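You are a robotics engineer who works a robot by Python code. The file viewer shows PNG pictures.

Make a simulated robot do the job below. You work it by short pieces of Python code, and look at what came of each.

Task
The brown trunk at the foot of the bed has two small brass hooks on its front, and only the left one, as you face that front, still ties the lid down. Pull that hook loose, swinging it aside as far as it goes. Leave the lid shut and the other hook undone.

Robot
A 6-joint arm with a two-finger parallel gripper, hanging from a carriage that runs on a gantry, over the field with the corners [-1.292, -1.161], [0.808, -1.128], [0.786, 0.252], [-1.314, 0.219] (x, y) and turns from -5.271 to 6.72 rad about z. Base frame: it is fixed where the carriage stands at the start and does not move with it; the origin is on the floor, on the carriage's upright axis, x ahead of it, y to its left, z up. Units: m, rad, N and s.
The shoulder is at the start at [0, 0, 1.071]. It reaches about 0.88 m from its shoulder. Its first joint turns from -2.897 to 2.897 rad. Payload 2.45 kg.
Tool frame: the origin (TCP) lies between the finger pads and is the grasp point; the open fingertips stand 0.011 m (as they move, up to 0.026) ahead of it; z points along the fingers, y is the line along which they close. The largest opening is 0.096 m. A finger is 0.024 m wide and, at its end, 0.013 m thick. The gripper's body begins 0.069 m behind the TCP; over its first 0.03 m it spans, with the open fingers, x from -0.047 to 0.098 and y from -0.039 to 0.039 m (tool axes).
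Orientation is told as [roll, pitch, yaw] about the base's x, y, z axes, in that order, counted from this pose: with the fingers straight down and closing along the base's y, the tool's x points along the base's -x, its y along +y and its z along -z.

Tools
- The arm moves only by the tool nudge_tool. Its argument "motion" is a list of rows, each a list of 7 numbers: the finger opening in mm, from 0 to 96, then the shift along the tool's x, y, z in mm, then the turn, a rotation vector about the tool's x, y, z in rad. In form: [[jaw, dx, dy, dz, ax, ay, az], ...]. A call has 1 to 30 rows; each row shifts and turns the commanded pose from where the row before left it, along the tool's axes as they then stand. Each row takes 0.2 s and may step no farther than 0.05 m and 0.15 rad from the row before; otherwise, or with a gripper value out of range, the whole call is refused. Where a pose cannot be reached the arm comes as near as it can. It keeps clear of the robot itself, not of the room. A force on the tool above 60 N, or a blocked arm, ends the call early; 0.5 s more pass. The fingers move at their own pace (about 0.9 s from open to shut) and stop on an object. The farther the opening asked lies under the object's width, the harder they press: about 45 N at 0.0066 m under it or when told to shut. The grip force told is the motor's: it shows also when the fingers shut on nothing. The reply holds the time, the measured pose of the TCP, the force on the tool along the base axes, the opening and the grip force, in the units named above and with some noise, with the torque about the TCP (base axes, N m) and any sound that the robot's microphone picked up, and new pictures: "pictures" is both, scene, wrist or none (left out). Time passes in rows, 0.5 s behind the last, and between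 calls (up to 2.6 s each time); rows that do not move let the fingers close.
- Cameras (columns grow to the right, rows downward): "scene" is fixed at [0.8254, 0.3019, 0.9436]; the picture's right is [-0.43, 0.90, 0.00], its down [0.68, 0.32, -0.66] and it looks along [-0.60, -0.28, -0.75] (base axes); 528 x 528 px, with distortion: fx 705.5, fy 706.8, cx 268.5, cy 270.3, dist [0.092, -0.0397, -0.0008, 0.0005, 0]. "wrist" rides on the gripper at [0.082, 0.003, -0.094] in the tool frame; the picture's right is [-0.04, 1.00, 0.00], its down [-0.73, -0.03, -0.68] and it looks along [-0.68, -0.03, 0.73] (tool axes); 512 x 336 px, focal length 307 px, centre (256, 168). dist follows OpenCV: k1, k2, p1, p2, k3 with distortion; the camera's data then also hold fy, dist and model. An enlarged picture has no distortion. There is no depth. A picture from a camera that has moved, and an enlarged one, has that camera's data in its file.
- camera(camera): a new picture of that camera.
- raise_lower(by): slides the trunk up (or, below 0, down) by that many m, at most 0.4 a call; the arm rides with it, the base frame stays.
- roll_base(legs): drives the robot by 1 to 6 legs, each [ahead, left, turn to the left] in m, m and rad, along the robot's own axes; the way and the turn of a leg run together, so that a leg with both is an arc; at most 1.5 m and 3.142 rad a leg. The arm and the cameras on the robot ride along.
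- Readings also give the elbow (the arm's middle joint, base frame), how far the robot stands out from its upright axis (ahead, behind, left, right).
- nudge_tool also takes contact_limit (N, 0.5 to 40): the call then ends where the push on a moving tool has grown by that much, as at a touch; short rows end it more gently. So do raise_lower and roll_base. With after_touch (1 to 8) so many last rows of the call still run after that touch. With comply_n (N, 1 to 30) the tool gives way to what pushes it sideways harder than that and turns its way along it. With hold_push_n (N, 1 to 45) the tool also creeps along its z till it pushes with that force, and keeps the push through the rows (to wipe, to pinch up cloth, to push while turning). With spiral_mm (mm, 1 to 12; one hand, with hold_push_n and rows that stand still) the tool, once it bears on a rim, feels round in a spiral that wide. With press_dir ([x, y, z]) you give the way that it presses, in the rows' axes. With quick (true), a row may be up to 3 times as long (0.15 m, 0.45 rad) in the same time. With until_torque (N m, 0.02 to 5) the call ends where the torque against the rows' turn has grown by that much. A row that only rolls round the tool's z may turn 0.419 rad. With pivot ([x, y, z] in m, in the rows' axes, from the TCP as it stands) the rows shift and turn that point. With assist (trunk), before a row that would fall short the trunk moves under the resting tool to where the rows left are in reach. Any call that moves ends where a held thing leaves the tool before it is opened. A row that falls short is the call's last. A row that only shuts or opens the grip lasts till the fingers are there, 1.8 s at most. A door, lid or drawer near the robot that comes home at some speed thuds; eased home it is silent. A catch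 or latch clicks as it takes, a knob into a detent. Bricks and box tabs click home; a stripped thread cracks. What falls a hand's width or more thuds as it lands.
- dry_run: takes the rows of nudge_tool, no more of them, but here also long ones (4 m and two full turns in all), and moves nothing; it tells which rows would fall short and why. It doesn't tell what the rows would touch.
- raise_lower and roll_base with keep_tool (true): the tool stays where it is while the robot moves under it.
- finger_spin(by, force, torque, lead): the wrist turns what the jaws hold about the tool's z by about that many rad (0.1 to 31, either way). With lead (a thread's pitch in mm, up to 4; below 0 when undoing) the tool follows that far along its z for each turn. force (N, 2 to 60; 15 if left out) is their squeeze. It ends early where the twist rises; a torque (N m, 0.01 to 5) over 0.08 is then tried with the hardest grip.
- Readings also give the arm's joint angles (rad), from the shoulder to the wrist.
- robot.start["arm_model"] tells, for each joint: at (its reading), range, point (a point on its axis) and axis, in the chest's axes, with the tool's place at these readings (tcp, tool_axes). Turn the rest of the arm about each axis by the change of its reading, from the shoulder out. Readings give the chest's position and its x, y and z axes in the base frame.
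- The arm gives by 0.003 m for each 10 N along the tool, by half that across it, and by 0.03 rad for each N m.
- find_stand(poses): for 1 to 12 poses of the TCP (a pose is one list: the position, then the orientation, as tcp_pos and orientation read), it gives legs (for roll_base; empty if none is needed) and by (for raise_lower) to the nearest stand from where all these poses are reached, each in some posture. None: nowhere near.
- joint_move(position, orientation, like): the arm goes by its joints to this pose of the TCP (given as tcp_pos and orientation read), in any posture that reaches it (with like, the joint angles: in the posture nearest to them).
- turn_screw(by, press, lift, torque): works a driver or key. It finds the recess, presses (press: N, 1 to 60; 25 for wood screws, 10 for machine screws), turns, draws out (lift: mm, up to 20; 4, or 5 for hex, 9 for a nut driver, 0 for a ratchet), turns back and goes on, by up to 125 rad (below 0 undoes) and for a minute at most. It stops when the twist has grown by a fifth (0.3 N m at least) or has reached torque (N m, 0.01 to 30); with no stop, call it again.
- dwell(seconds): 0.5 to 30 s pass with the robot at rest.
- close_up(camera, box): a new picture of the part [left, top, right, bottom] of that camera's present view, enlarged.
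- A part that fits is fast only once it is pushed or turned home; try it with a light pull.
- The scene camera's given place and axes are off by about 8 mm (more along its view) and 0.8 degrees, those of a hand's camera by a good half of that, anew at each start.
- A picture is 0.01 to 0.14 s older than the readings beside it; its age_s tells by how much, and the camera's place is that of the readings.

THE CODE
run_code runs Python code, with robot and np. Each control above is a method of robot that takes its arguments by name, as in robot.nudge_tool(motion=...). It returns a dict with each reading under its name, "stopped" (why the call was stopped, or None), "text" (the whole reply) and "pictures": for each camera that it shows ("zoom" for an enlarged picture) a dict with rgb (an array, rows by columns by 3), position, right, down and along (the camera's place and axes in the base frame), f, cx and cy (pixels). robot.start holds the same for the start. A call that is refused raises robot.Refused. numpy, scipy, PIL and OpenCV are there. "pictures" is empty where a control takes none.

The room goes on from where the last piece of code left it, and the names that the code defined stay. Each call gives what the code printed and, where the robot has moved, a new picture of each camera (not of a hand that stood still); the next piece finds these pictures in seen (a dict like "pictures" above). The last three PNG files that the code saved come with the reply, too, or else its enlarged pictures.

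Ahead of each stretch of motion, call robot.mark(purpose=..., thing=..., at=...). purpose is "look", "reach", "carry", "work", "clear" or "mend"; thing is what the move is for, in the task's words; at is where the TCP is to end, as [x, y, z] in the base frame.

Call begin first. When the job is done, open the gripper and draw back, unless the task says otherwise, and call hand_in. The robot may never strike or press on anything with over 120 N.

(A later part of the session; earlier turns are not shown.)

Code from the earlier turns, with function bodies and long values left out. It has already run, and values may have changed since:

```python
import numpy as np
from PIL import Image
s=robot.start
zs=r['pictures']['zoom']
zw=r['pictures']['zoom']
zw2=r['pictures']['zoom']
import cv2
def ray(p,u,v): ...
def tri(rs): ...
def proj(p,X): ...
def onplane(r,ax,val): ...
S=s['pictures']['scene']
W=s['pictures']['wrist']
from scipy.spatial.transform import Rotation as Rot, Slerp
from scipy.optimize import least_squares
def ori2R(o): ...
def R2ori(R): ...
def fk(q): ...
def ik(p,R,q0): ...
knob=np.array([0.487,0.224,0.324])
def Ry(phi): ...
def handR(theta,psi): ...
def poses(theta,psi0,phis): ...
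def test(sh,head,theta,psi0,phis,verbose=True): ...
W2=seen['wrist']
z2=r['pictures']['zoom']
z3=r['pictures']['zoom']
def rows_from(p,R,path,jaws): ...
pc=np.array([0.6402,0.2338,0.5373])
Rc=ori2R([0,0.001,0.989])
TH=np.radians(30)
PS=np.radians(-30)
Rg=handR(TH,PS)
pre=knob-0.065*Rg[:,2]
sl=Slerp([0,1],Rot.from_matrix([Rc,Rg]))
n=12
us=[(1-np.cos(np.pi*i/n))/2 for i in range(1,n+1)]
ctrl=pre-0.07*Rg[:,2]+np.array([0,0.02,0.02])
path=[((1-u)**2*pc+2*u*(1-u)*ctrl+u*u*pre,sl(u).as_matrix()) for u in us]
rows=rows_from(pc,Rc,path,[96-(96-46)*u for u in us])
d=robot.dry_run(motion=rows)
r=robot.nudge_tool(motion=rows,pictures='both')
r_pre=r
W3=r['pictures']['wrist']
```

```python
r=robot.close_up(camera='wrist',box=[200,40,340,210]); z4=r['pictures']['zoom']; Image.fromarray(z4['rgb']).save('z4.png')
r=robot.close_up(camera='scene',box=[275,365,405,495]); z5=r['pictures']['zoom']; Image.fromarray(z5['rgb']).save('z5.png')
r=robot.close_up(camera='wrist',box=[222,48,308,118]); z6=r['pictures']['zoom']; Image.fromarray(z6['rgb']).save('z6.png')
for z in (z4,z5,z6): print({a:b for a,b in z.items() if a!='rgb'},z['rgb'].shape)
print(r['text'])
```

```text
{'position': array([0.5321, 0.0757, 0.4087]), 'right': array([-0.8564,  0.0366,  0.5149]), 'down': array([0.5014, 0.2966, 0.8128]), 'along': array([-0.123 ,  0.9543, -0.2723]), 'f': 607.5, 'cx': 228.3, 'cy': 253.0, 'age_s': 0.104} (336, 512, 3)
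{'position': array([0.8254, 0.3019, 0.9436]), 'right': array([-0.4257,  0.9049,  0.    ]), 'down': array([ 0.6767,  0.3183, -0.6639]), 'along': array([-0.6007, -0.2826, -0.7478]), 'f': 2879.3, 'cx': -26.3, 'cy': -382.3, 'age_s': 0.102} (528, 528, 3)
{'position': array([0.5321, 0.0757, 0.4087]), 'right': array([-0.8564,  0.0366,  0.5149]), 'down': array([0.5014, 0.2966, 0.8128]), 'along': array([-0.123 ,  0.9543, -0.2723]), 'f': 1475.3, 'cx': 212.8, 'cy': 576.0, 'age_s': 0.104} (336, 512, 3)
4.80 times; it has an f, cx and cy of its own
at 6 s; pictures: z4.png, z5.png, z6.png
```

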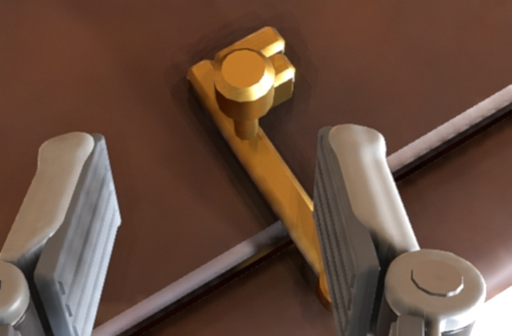

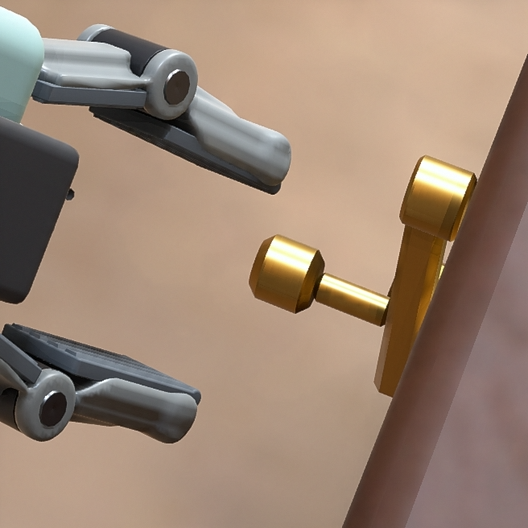

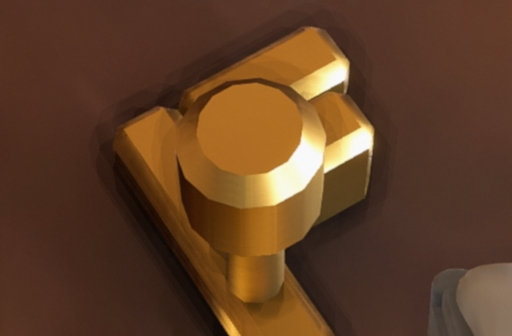

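```python
p_pre=np.array(r_pre['tcp_pos']);R_pre=ori2R(r_pre['orientation'])
p_0=np.array(s['tcp_pos']);R_0=ori2R(s['orientation'])
print('raw knob end',tri([ray(z6,249,133),ray(zw,327,198),ray(zs,112,268)]))
print('raw knob base',tri([ray(z6,256,285),ray(zw,433,193),ray(zs,298,333)]))
for nm,uv in dict(Lnear=(103,135),Lfar=(121,222),Rnear=(320,129)).items():
    o,d=ray(z4,*uv);o=R_pre.T@(o-p_pre);d=R_pre.T@d
    print(nm,[onplane((o,d),0,x) for x in ((0.011,0.012) if 'near' in nm else (-0.011,-0.012))])
# knuckle discs
for nm,uv in dict(L=(383/3,557/3),R=(1086/3,544/3)).items():
    o,d=ray(W3,*uv);o=R_pre.T@(o-p_pre);d=R_pre.T@d
    print(nm,onplane((o,d),0,0.013))
for nm,uv in dict(L=(53,408),R=(177,86)).items():
    o,d=ray(z5,*uv);o=R_pre.T@(o-p_pre);d=R_pre.T@d
    print('scene',nm,onplane((o,d),0,-0.013))
r=robot.close_up(camera='wrist',box=[140,90,370,240]); z7=r['pictures']['zoom']; Image.fromarray(z7['rgb']).resize((1024,672),Image.LANCZOS).save('z7.png')
```

```text
raw knob end (array([0.4861, 0.2172, 0.3254]), [np.float64(0.0023297604548281918), np.float64(0.0016471351523999818), np.float64(0.0018743385369320935)])
raw knob base (array([0.4854, 0.2497, 0.3267]), [np.float64(0.0015862522034818935), np.float64(0.0012649097468177299), np.float64(0.0012369595209173702)])
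Lnear [array([ 0.011 , -0.0257,  0.024 ]), array([ 0.012 , -0.0253,  0.0224])]
Lfar [array([-0.011 , -0.0248,  0.0205]), array([-0.012 , -0.0251,  0.0217])]
Rnear [array([0.011 , 0.0219, 0.0235]), array([0.012 , 0.0217, 0.0219])]
L [ 0.013  -0.0386 -0.0243]
R [ 0.013   0.0348 -0.0251]
scene L [-0.013  -0.0405 -0.0138]
scene R [-0.013   0.0331 -0.0136]
at 6 s; pictures: z7.png
```

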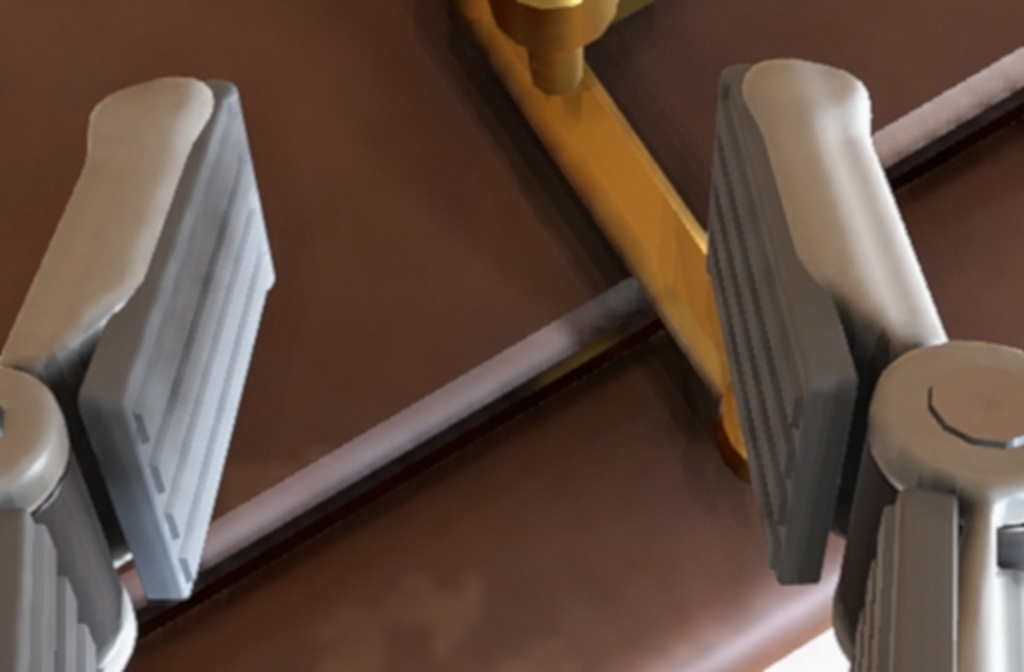

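```python
def corr(p,dt,dr,Rt=None):
    # camera with mount error; dt,dr in tool frame if Rt given
    if Rt is not None: dt=Rt@dt;dr=Rt@dr
    Q=Rot.from_rotvec(dr).as_matrix();q=dict(p)
    q['position']=p['position']+dt
    for k in('right','down','along'): q[k]=Q@p[k]
    return q
def resid(cam,uv,X):
    o,d=ray(cam,*uv);v=X-o;e=v-d*(v@d);return np.array([e@cam['right'],e@cam['down']])
def unpack(x): return x[0:3],x[3:6],x[6:9],x[9:12],x[12:15],x[15:]
def F(x):
    wt,wr,st,sr,K,(Lb,Lh,rp,yp,dxp,hx,ky46,kz46,ky96,kz96,tx,ty,tz)=unpack(x)
    cw=lambda p:corr(p,wt,wr,R_pre);c0=lambda p:corr(p,wt,wr,R_0);cs=lambda p:corr(p,st,sr)
    ey=np.array([-0.009,1,0]);e=[]
    def add(c,uv,X,sg): e.extend(resid(c,uv,X)/sg)
    add(cw(z6),(249,133),K,0.0005);add(cw(z6),(256,283),K+Lb*ey,0.0007)
    add(c0(zw),(327,198),K,0.001);add(c0(zw),(433,193),K+Lb*ey,0.001)
    add(cs(z5),(286,273),K+Lh*ey,0.0005);add(cs(z5),(386,310),K+Lb*ey,0.0007)
    add(c0(zw),(347,196),K+Lh*ey,0.001)
    add(cs(z5),(438,199),K+np.array([dxp,yp,rp]),0.0005)
    T=lambda v:p_pre+R_pre@np.array(v);T0=lambda v:p_0+R_0@np.array(v)
    add(cw(W3),(383/3,557/3),T([hx,-ky46,kz46]),0.0005);add(cw(W3),(1086/3,544/3),T([hx,ky46,kz46]),0.0005)
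    add(cs(z5),(53,408),T([-hx,-ky46,kz46]),0.0008);add(cs(z5),(177,86),T([-hx,ky46,kz46]),0.0008)
    add(c0(W),(68/3,675/3),T0([hx,-ky96,kz96]),0.0007);add(c0(W),(1405/3,647/3),T0([hx,ky96,kz96]),0.0007)
    add(cs(S),(202/2,203/2),T0([-hx,-ky96,kz96]),0.0015);add(cs(S),(446/2,277/2),T0([-hx,ky96,kz96]),0.0015)
    add(cw(z4),(103,135),T([tx,-ty,tz]),0.0006);add(cw(z4),(121,222),T([-tx,-ty,tz]),0.0006);add(cw(z4),(320,129),T([tx,ty,tz]),0.0006)
    add(cs(z5),(200,398),T([-tx,-ty,tz]),0.001);add(cs(z5),(277,193),T([-tx,ty,tz]),0.0015)
    e+=list(wt/0.003)+list(wr/0.006)+list(st/0.007)+list(sr/0.01)
    e+=[(ky96-ky46-0.0252)/0.0005,(ty-0.023)/0.0007,(tx-0.011)/0.001,dxp/0.0005,(Lh-0.008)/0.002,(yp-Lb-0.004)/0.003]
    return np.array(e)
x0=np.r_[np.zeros(12),0.486,0.217,0.325,0.032,0.008,0.06,0.036,0,0.013,0.037,-0.02,0.062,-0.03,0.011,0.023,0.023]
sol=least_squares(F,x0,x_scale=0.001);print(unpack(sol.x),sol.cost);print(np.round(sol.fun,1))
cov=np.linalg.inv(sol.jac.T@sol.jac);print(np.sqrt(np.diag(cov))[12:20])
wt,wr,st,sr,K,rest=unpack(sol.x)
c7=corr(z7,wt,wr,R_pre)
yb=K[1]+rest[0]
print('arm left edge',[onplane(ray(c7,u/2,v/2),1,yb) for u,v in[(500,65),(720,395)]],'right edge',[onplane(ray(c7,u/2,v/2),1,yb) for u,v in[(588,70),(705,245)]])
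print('boss',[onplane(ray(c7,u/2,v/2),1,yb-0.002) for u,v in[(722,400),(722,430),(745,462)]])
```

```text
(array([0.0001, 0.0023, 0.002 ]), array([ 0.003 , -0.0019,  0.0008]), array([-0.0008, -0.0033, -0.0022]), array([-0.0021,  0.0071,  0.0054]), array([0.4838, 0.2118, 0.3299]), array([ 0.0324,  0.0071,  0.0559,  0.0379, -0.    ,  0.0151,  0.0358,
       -0.0249,  0.061 , -0.0386,  0.0121,  0.0234,  0.0237])) 8.877296070391933
[ 0.3  0.  -0.  -0.4 -0.3  0.1 -0.6  0.2  0.1 -0.5  0.3  0.9  0.4  0.5
 -0.1 -0.  -1.   0.4 -0.3 -0.5  0.1 -0.   0.   0.7  2.1  0.5  1.1 -0.1
 -0.6 -0.3  0.2  0.5 -0.2  0.1 -0.2 -0.4 -0.2 -0.3 -0.2 -1.4 -0.4  0.
  0.   0.8  0.7  0.5 -0.3  0.1 -0.1 -0.5 -0.3 -0.2  0.7  0.5  0.1  0.6
  1.1 -0.  -0.4  0.5]
[0.0013 0.0014 0.002  0.0011 0.0011 0.0016 0.0012 0.0005]
arm left edge [array([0.4892, 0.2442, 0.3244]), array([0.4895, 0.2442, 0.3792])] right edge [array([0.4794, 0.2442, 0.3314]), array([0.4799, 0.2442, 0.3612])]
boss [array([0.4901, 0.2422, 0.3802]), array([0.4922, 0.2422, 0.3834]), array([0.492 , 0.2422, 0.3882])]
at 6 s; pictures: none, as the robot has not moved
```

```python
Kc=np.array([0.4841,0.219,0.3296]);PV=np.array([0.4843,0.219,0.3858])
g=Kc-0.012*Rg[:,2]
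print('in tool',R_pre.T@(g-p_pre))
us=[0.15,0.42,0.7,0.9,1.0]
dl=R_pre.T@(g-p_pre)
path=[(p_pre+R_pre@np.array([dl[0]*min(1,u*1.5),dl[1]*min(1,u*1.5),dl[2]*u]),R_pre) for u in us]
rows=rows_from(p_pre,R_pre,path,[32]*5)
print(np.array(rows))
robot.mark(purpose='reach',thing='left brass hook',at=list(map(float,g)))
r=robot.nudge_tool(motion=rows,pictures='both');print(r['text'])
r_in=r
W4=r['pictures']['wrist'];print(proj(corr(W4,wt,wr,ori2R(r['orientation'])),K))
r=robot.close_up(camera='wrist',box=[170,70,340,200]); z8=r['pictures']['zoom']; Image.fromarray(z8['rgb']).save('z8.png')
r=robot.close_up(camera='scene',box=[290,380,400,490]); z9=r['pictures']['zoom']; Image.fromarray(z9['rgb']).save('z9.png')
```

```text
in tool [0.0038 0.0072 0.0478]
[[32.      0.8462  1.6219  7.1697  0.      0.      0.    ]
 [32.      1.5232  2.9195 12.9054  0.      0.      0.    ]
 [32.      1.3915  2.6672 13.3834  0.      0.      0.    ]
 [32.      0.      0.      9.5596  0.      0.      0.    ]
 [32.     -0.     -0.      4.7798  0.      0.      0.    ]]
t: 7.4
tcp_pos: [0.4875, 0.2131, 0.337]
orientation: [0.587, -0.448, 1.288]
force: [-0.3, -0.6, -0.4]
wrist_torque: [0.03, 0.0, 0.0]
finger_gap: 0.0316
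grasp_force: 0.0
joint angles: [0.098, 0.002, 0.0, 0.922, 0.888, -0.99, -1.07]
elbow: [0.445, -0.0684, 0.7168]
joints allow a turn about the tool's z of: [4.014, -1.92]
trunk travel left (down, up): [-0.025, 0.577]
robot x, y, heading: [0.4249, -0.1006, 0.989]
stands out: [0.33, 0.094, 0.156, 0.094]
chest position: [0.4211, -0.0964, 1.0715]
chest axes: [[0.548, 0.8365, 0.0], [-0.8365, 0.548, 0.0], [0.0, 0.0, 1.0]]
[247.3513 138.654 ]
at 7 s; pictures: scene, wrist, z8.png, z9.png
```

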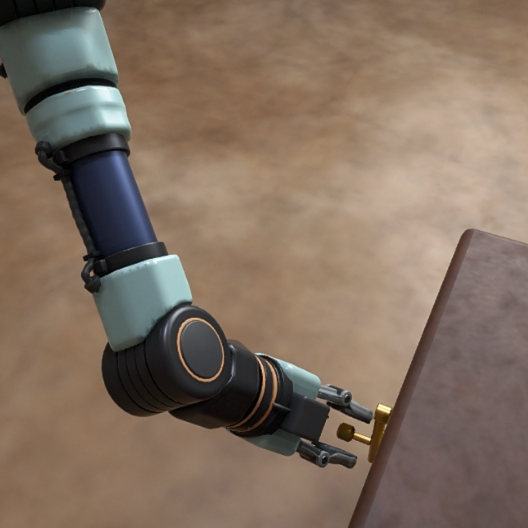

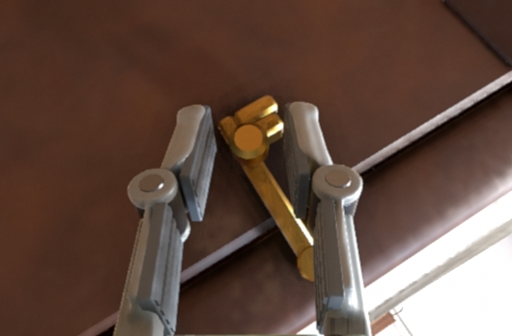

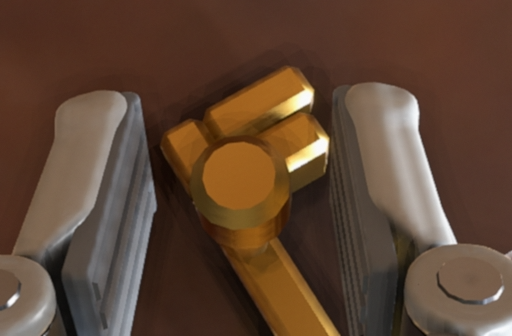

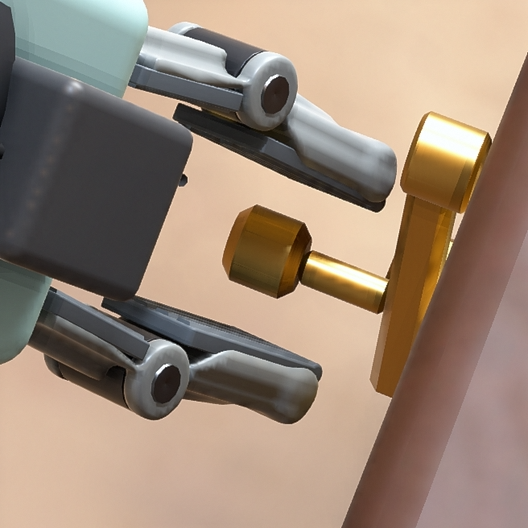

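```python
r=robot.close_up(camera='wrist',box=[260,220,346,290]); z10=r['pictures']['zoom']; Image.fromarray(z10['rgb']).save('z10.png')
R_in=ori2R(r_in['orientation']);p_in=np.array(r_in['tcp_pos'])
c10=corr(z10,wt,wr,R_in)
img=z10['rgb'].copy()
for a in np.linspace(0,2*np.pi,40):
    u,v=proj(c10,np.array([PV[0]+0.0085*np.cos(a),0.2435,PV[2]+0.0085*np.sin(a)]));cv2.circle(img,(int(u),int(v)),1,(0,255,0),-1)
Image.fromarray(img).save('z10.png')
print('knob end seen',onplane(ray(corr(z8,wt,wr,R_in),239,175),1,K[1]))
robot.mark(purpose='reach',thing='left brass hook',at=list(map(float,p_in)))
r=robot.nudge_tool(motion=[[11,0,0,0,0,0,0]]*2,pictures='both');print(r['text']);r_g=r
```

```text
knob end seen [0.4832 0.2118 0.3297]
t: 8.3
tcp_pos: [0.4874, 0.2131, 0.3369]
orientation: [0.585, -0.448, 1.29]
force: [0.0, 0.0, -0.6]
mean force: [-0.11, 0.03, -0.01]
wrist_torque: [0.02, 0.0, 0.0]
finger_gap: 0.0154
grasp_force: 26.4
joint angles: [0.098, 0.002, 0.0, 0.922, 0.888, -0.99, -1.072]
elbow: [0.445, -0.0684, 0.7168]
joints allow a turn about the tool's z of: [4.014, -1.92]
trunk travel left (down, up): [-0.025, 0.577]
robot x, y, heading: [0.4248, -0.1006, 0.989]
stands out: [0.33, 0.094, 0.149, 0.094]
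chest position: [0.421, -0.0964, 1.0715]
chest axes: [[0.548, 0.8365, 0.0], [-0.8365, 0.548, 0.0], [0.0, 0.0, 1.0]]
at 8 s; pictures: scene, wrist, z10.png
```

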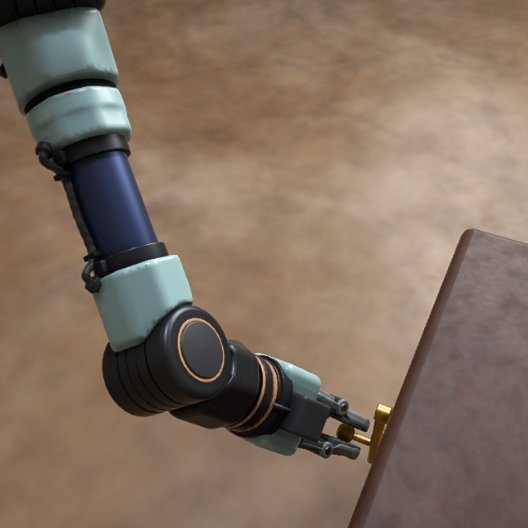

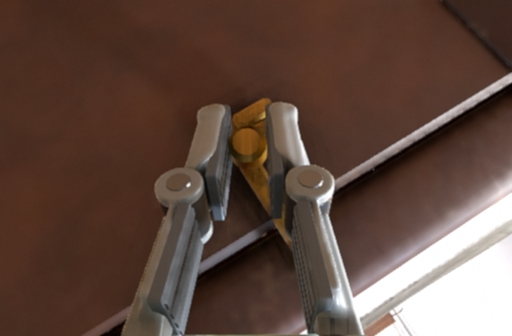

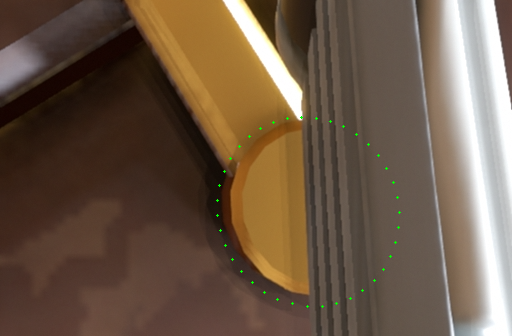

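```python
PV=np.array([0.4839,0.219,0.3857]);axis=-np.array([-0.009,1,0]);axis/=np.linalg.norm(axis)
p_g=(np.array(r_g['tcp_pos'])+p_in)/2;R_g=ori2R([0.586,-0.448,1.289])
def arc(ph):
    Q=Rot.from_rotvec(axis*np.radians(ph)).as_matrix();return PV+Q@(p_g-PV),Q@R_g
angs=[3,8]+list(range(14,75,6))+[78]+list(range(81,106,2))
path=[arc(a) for a in angs]
rows=rows_from(p_g,R_g,path,[11]*len(path));print(len(rows))
d=robot.dry_run(motion=rows);print(d['text'])
if 'every row' in d['text']:
    robot.mark(purpose='work',thing='left brass hook',at=list(map(float,arc(90)[0])))
    r=robot.nudge_tool(motion=rows,contact_limit=10,pictures='both');print(r['text']);r_s=r
    Rn=ori2R(r['orientation']);print('turned',np.degrees(Rot.from_matrix(Rn@R_g.T).as_rotvec()))
```

```text
27
every row is in reach
t: 11.7
tcp_pos: [0.5275, 0.2144, 0.3734]
orientation: [-0.797, -0.4, 1.954]
force: [-3.7, 1.0, -0.8]
wrist_torque: [-0.08, 0.15, 0.22]
finger_gap: 0.0154
grasp_force: 26.3
joint angles: [-0.668, -0.199, 0.0, 1.175, -1.148, -0.724, 0.688]
elbow: [0.4252, -0.1299, 0.7159]
joints allow a turn about the tool's z of: [2.269, -3.665]
trunk travel left (down, up): [-0.025, 0.577]
robot x, y, heading: [0.4249, -0.1006, 0.989]
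stands out: [0.353, 0.108, 0.169, 0.098]
chest position: [0.4207, -0.0967, 1.0714]
chest axes: [[0.5481, 0.8364, -0.0002], [-0.8364, 0.5481, 0.0008], [0.0007, -0.0003, 1.0]]
stopped in row 14: the force on the tool changed by as much as was asked; the commanded pose now lies on the row's line, as far along as the tool got
turned [  1.3448 -71.1025   0.4124]
at 12 s; pictures: scene, wrist
```

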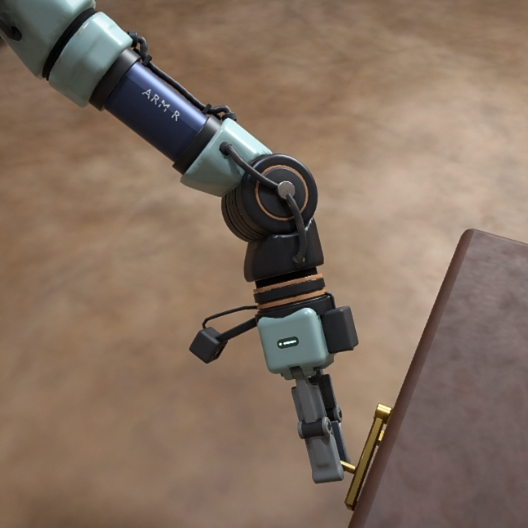

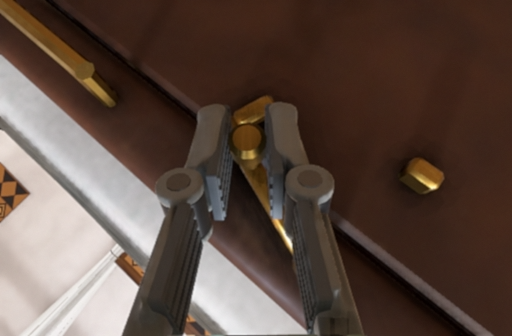

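```python
p_s=np.array(r_s['tcp_pos']);R_s=ori2R(r_s['orientation'])
print('expected',arc(71.1)[0],'is',p_s)
def arc2(ph,p,R):
    Q=Rot.from_rotvec(axis*np.radians(ph)).as_matrix();return PV+Q@(p-PV),Q@R
path=[arc2(a,p_s,R_s) for a in np.arange(2,35,2)]
rows=rows_from(p_s,R_s,path,[11]*len(path))
robot.mark(purpose='work',thing='left brass hook',at=list(map(float,arc(90)[0])))
r=robot.nudge_tool(motion=rows,contact_limit=10,pictures='both');print(r['text']);r_s2=r
Rn=ori2R(r['orientation']);a=np.degrees(Rot.from_matrix(Rn@R_g.T).as_rotvec());print('turned',a)
ph=np.radians(-a[1]);f=np.array(r['force']);print('radial',f@[np.sin(ph),0,-np.cos(ph)],'tang',f@[np.cos(ph),0,np.sin(ph)],'expected',arc(-a[1])[0])
```

```text
expected [0.5312 0.2135 0.3732] is [0.5275 0.2144 0.3734]
t: 12.9
tcp_pos: [0.5258, 0.2141, 0.3733]
orientation: [-0.849, -0.387, 1.981]
force: [-3.5, 0.1, -2.4]
wrist_torque: [-0.17, 0.08, 0.14]
finger_gap: 0.0154
grasp_force: 26.6
joint angles: [-0.703, -0.183, 0.0, 1.131, -1.225, -0.763, 0.756]
elbow: [0.4243, -0.1249, 0.7142]
joints allow a turn about the tool's z of: [2.269, -3.665]
trunk travel left (down, up): [-0.025, 0.577]
robot x, y, heading: [0.4249, -0.1006, 0.989]
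stands out: [0.353, 0.104, 0.177, 0.096]
chest position: [0.4207, -0.097, 1.0714]
chest axes: [[0.548, 0.8365, -0.0004], [-0.8365, 0.548, 0.0006], [0.0008, 0.0, 1.0]]
stopped in row 4: the force on the tool changed by as much as was asked; the commanded pose now lies on the row's line, as far along as the tool got
turned [  1.922  -73.9253   0.5659]
radial -2.698620711003974 tang -3.275278042875201 expected [0.5318 0.2135 0.3756]
at 13 s; pictures: scene, wrist
```

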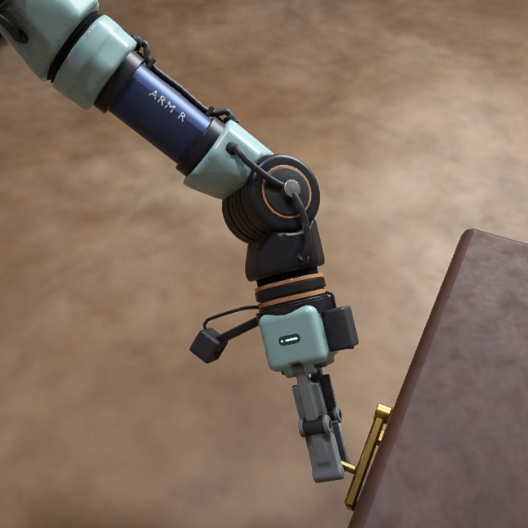

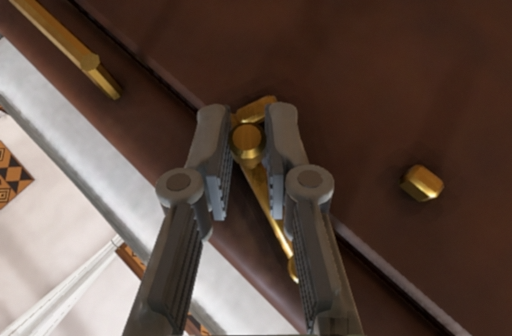

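```python
r=robot.close_up(camera='scene',box=[295,392,425,522]); z11=r['pictures']['zoom']; Image.fromarray(z11['rgb']).save('z11.png')
r=robot.close_up(camera='wrist',box=[150,80,370,300]); z12=r['pictures']['zoom']; Image.fromarray(z12['rgb']).resize((1024,672),Image.LANCZOS).save('z12.png')
A=r_s['pictures']['scene']['rgb'][395:520,320:410];B=r_s2['pictures']['scene']['rgb'][395:520,320:410]
Image.fromarray(np.hstack([A,B])).resize((1080,750),Image.LANCZOS).save('ab.png')
R2=ori2R([0,0.001,0.989]);c2=corr(z2,wt,wr,R2)
for y in (0.2205,0.2227,0.225): print('far knob',onplane(ray(c2,145,150),1,y))
for y in (0.246,0.248,0.25): print('far base',onplane(ray(c2,265,212),1,y),'arm end',onplane(ray(c2,220,252),1,y),'beak',onplane(ray(c2,262,192),1,y),onplane(ray(c2,308,135),1,y))
cW2=corr(W2,wt,wr,R2)
print('handle',[onplane(ray(cW2,*uv),1,0.26) for uv in [(287,48),(177,123)]])
Rn=ori2R(r_s2['orientation']);cw=corr(r_s2['pictures']['wrist'],wt,wr,Rn)
k=onplane(ray(cw,248,138),1,K[1]);print('knob now',k,np.degrees(np.arctan2(k[0]-PV[0],PV[2]-k[2])),np.hypot(k[0]-PV[0],PV[2]-k[2]))
```

```text
far knob [0.948  0.2205 0.3886]
far knob [0.9635 0.2227 0.3782]
far knob [0.9797 0.225  0.3673]
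far base [0.9598 0.246  0.3794] arm end [0.9731 0.246  0.3835] beak [0.9726 0.246  0.3671] [0.9672 0.246  0.3533]
far base [0.9695 0.248  0.3729] arm end [0.9831 0.248  0.3771] beak [0.9826 0.248  0.3603] [0.977  0.248  0.3461]
far base [0.9792 0.25   0.3664] arm end [0.9932 0.25   0.3707] beak [0.9926 0.25   0.3534] [0.9869 0.25   0.3389]
handle [array([0.6248, 0.26  , 0.3902]), array([0.7452, 0.26  , 0.3907])]
knob now [0.5338 0.2118 0.3674] 69.86627077295768 0.053098423010872024
at 13 s; pictures: z11.png, z12.png, ab.png
```

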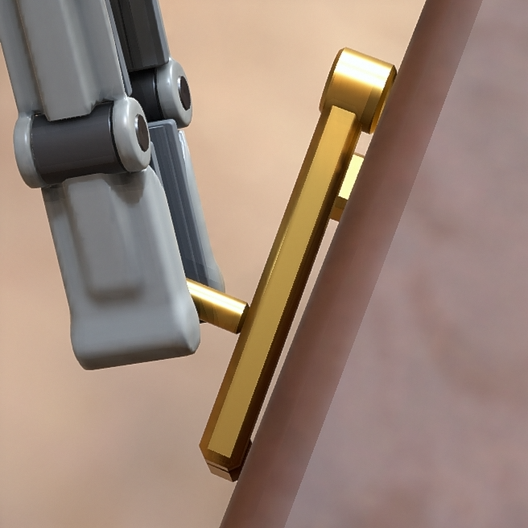

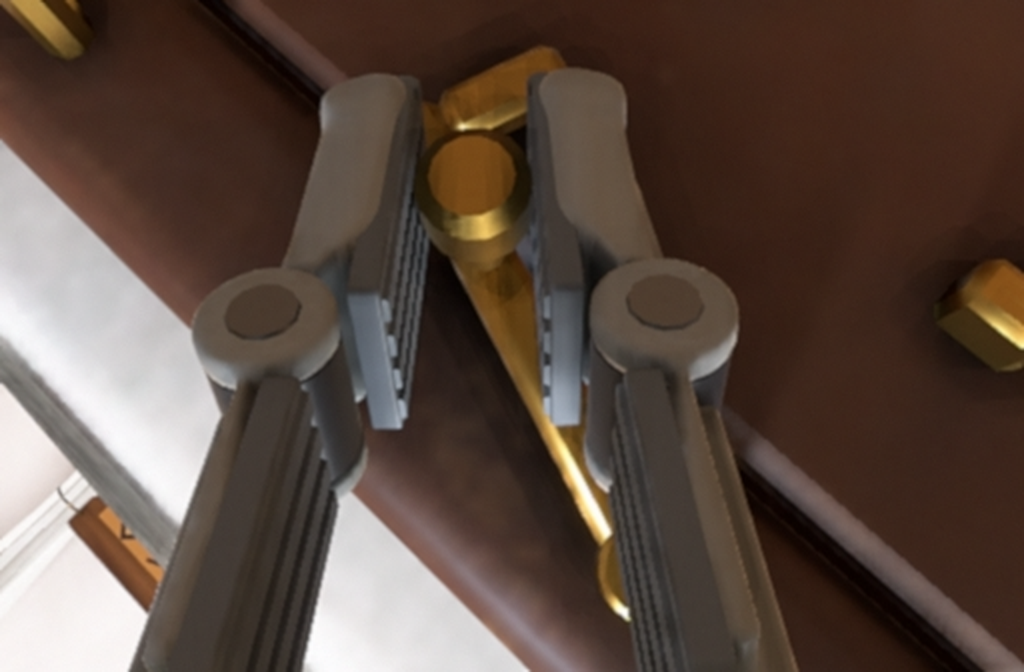

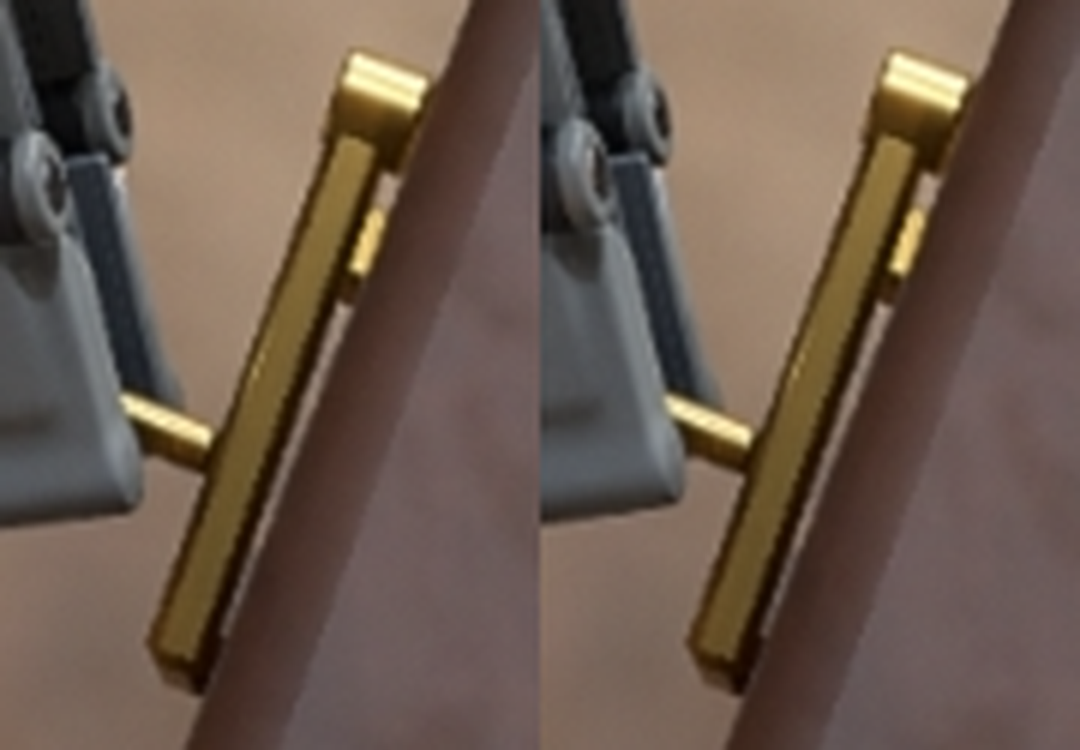

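```python
p_e=np.array(r_s2['tcp_pos']);R_e=ori2R(r_s2['orientation'])
zt=R_e[:,2]
P0=p_e;P1=p_e-0.06*zt;P2=p_e-0.09*zt+np.array([0,-0.05,0.0])
us=[0.06,0.2,0.42,0.66,0.87,1.0]
path=[(p_e,R_e)]+[((1-u)**2*P0+2*u*(1-u)*P1+u*u*P2,R_e) for u in us]
rows=rows_from(p_e,R_e,path,[40]*len(path));rows[0]=[40,0,0,0,0,0,0]
d=robot.dry_run(motion=rows);print(d['text'],P2)
if 'every row' in d['text']:
    robot.mark(purpose='clear',thing='left brass hook',at=list(map(float,P2)))
    r=robot.nudge_tool(motion=rows,pictures='both');print(r['text']);r_f=r
    Image.fromarray(r['pictures']['wrist']['rgb']).resize((1536,1008),Image.LANCZOS).save('Wf.png')
    r=robot.close_up(camera='scene',box=[295,392,425,522]); z13=r['pictures']['zoom']; Image.fromarray(np.hstack([z11['rgb'],z13['rgb']])).save('z13.png')
```

```text
every row is in reach [0.4728 0.1166 0.4284]
t: 15.2
tcp_pos: [0.4768, 0.1154, 0.4293]
orientation: [-0.848, -0.386, 1.972]
force: [-0.6, -0.6, -0.7]
wrist_torque: [-0.02, 0.0, -0.02]
finger_gap: 0.0395
grasp_force: 0.0
joint angles: [-1.243, -0.471, 0.0, 1.559, -0.988, -1.239, 0.859]
elbow: [0.5028, -0.1954, 0.741]
joints allow a turn about the tool's z of: [2.094, -3.84]
trunk travel left (down, up): [-0.025, 0.577]
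robot x, y, heading: [0.4249, -0.1006, 0.989]
stands out: [0.33, 0.105, 0.169, 0.198]
chest position: [0.4228, -0.0971, 1.0711]
chest axes: [[0.548, 0.8365, 0.0], [-0.8365, 0.548, 0.0001], [0.0, 0.0, 1.0]]
at 15 s; pictures: scene, wrist, Wf.png, z13.png
```

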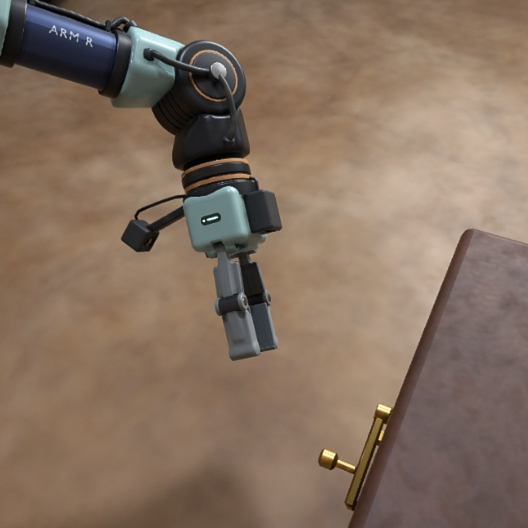

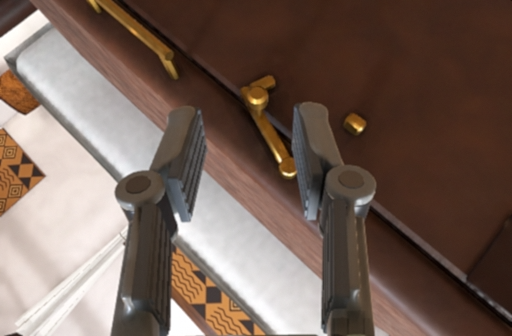

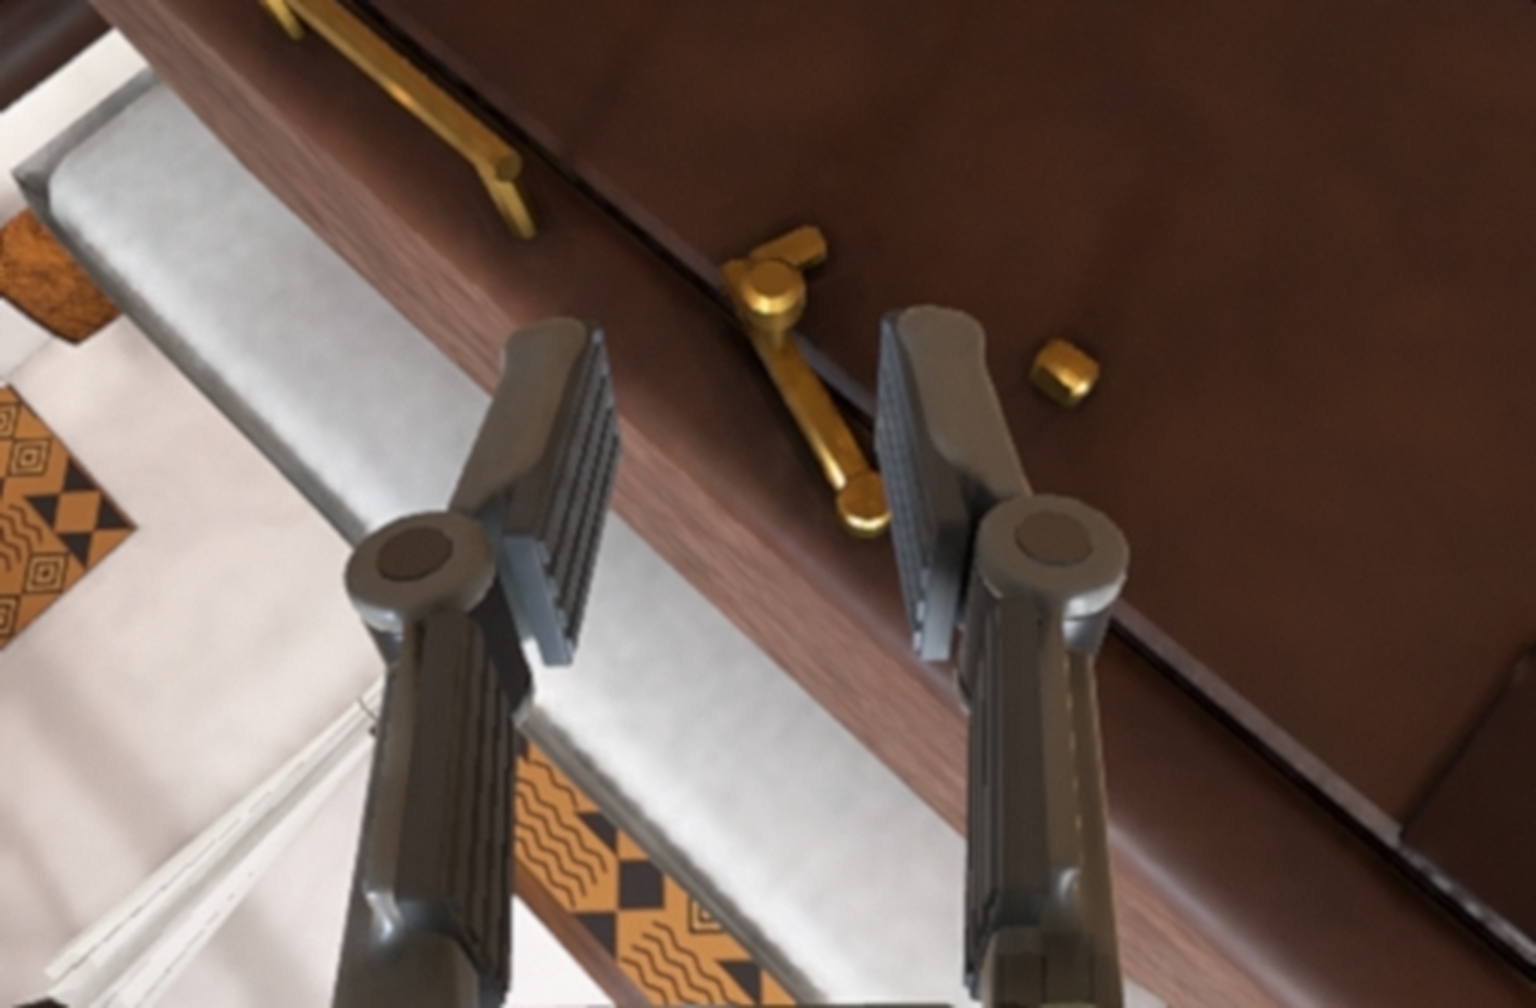

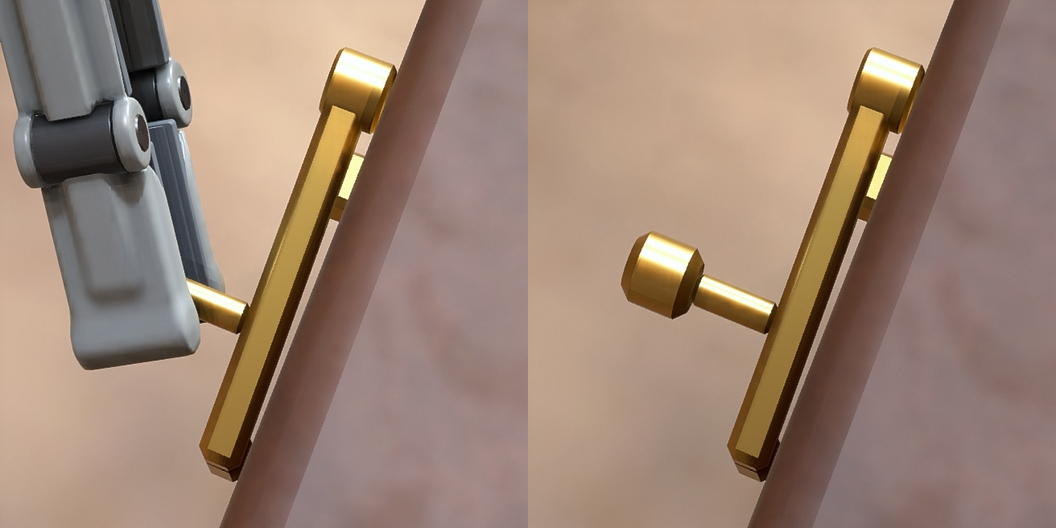

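Request:
hand_in()

```text
Handed in.
```

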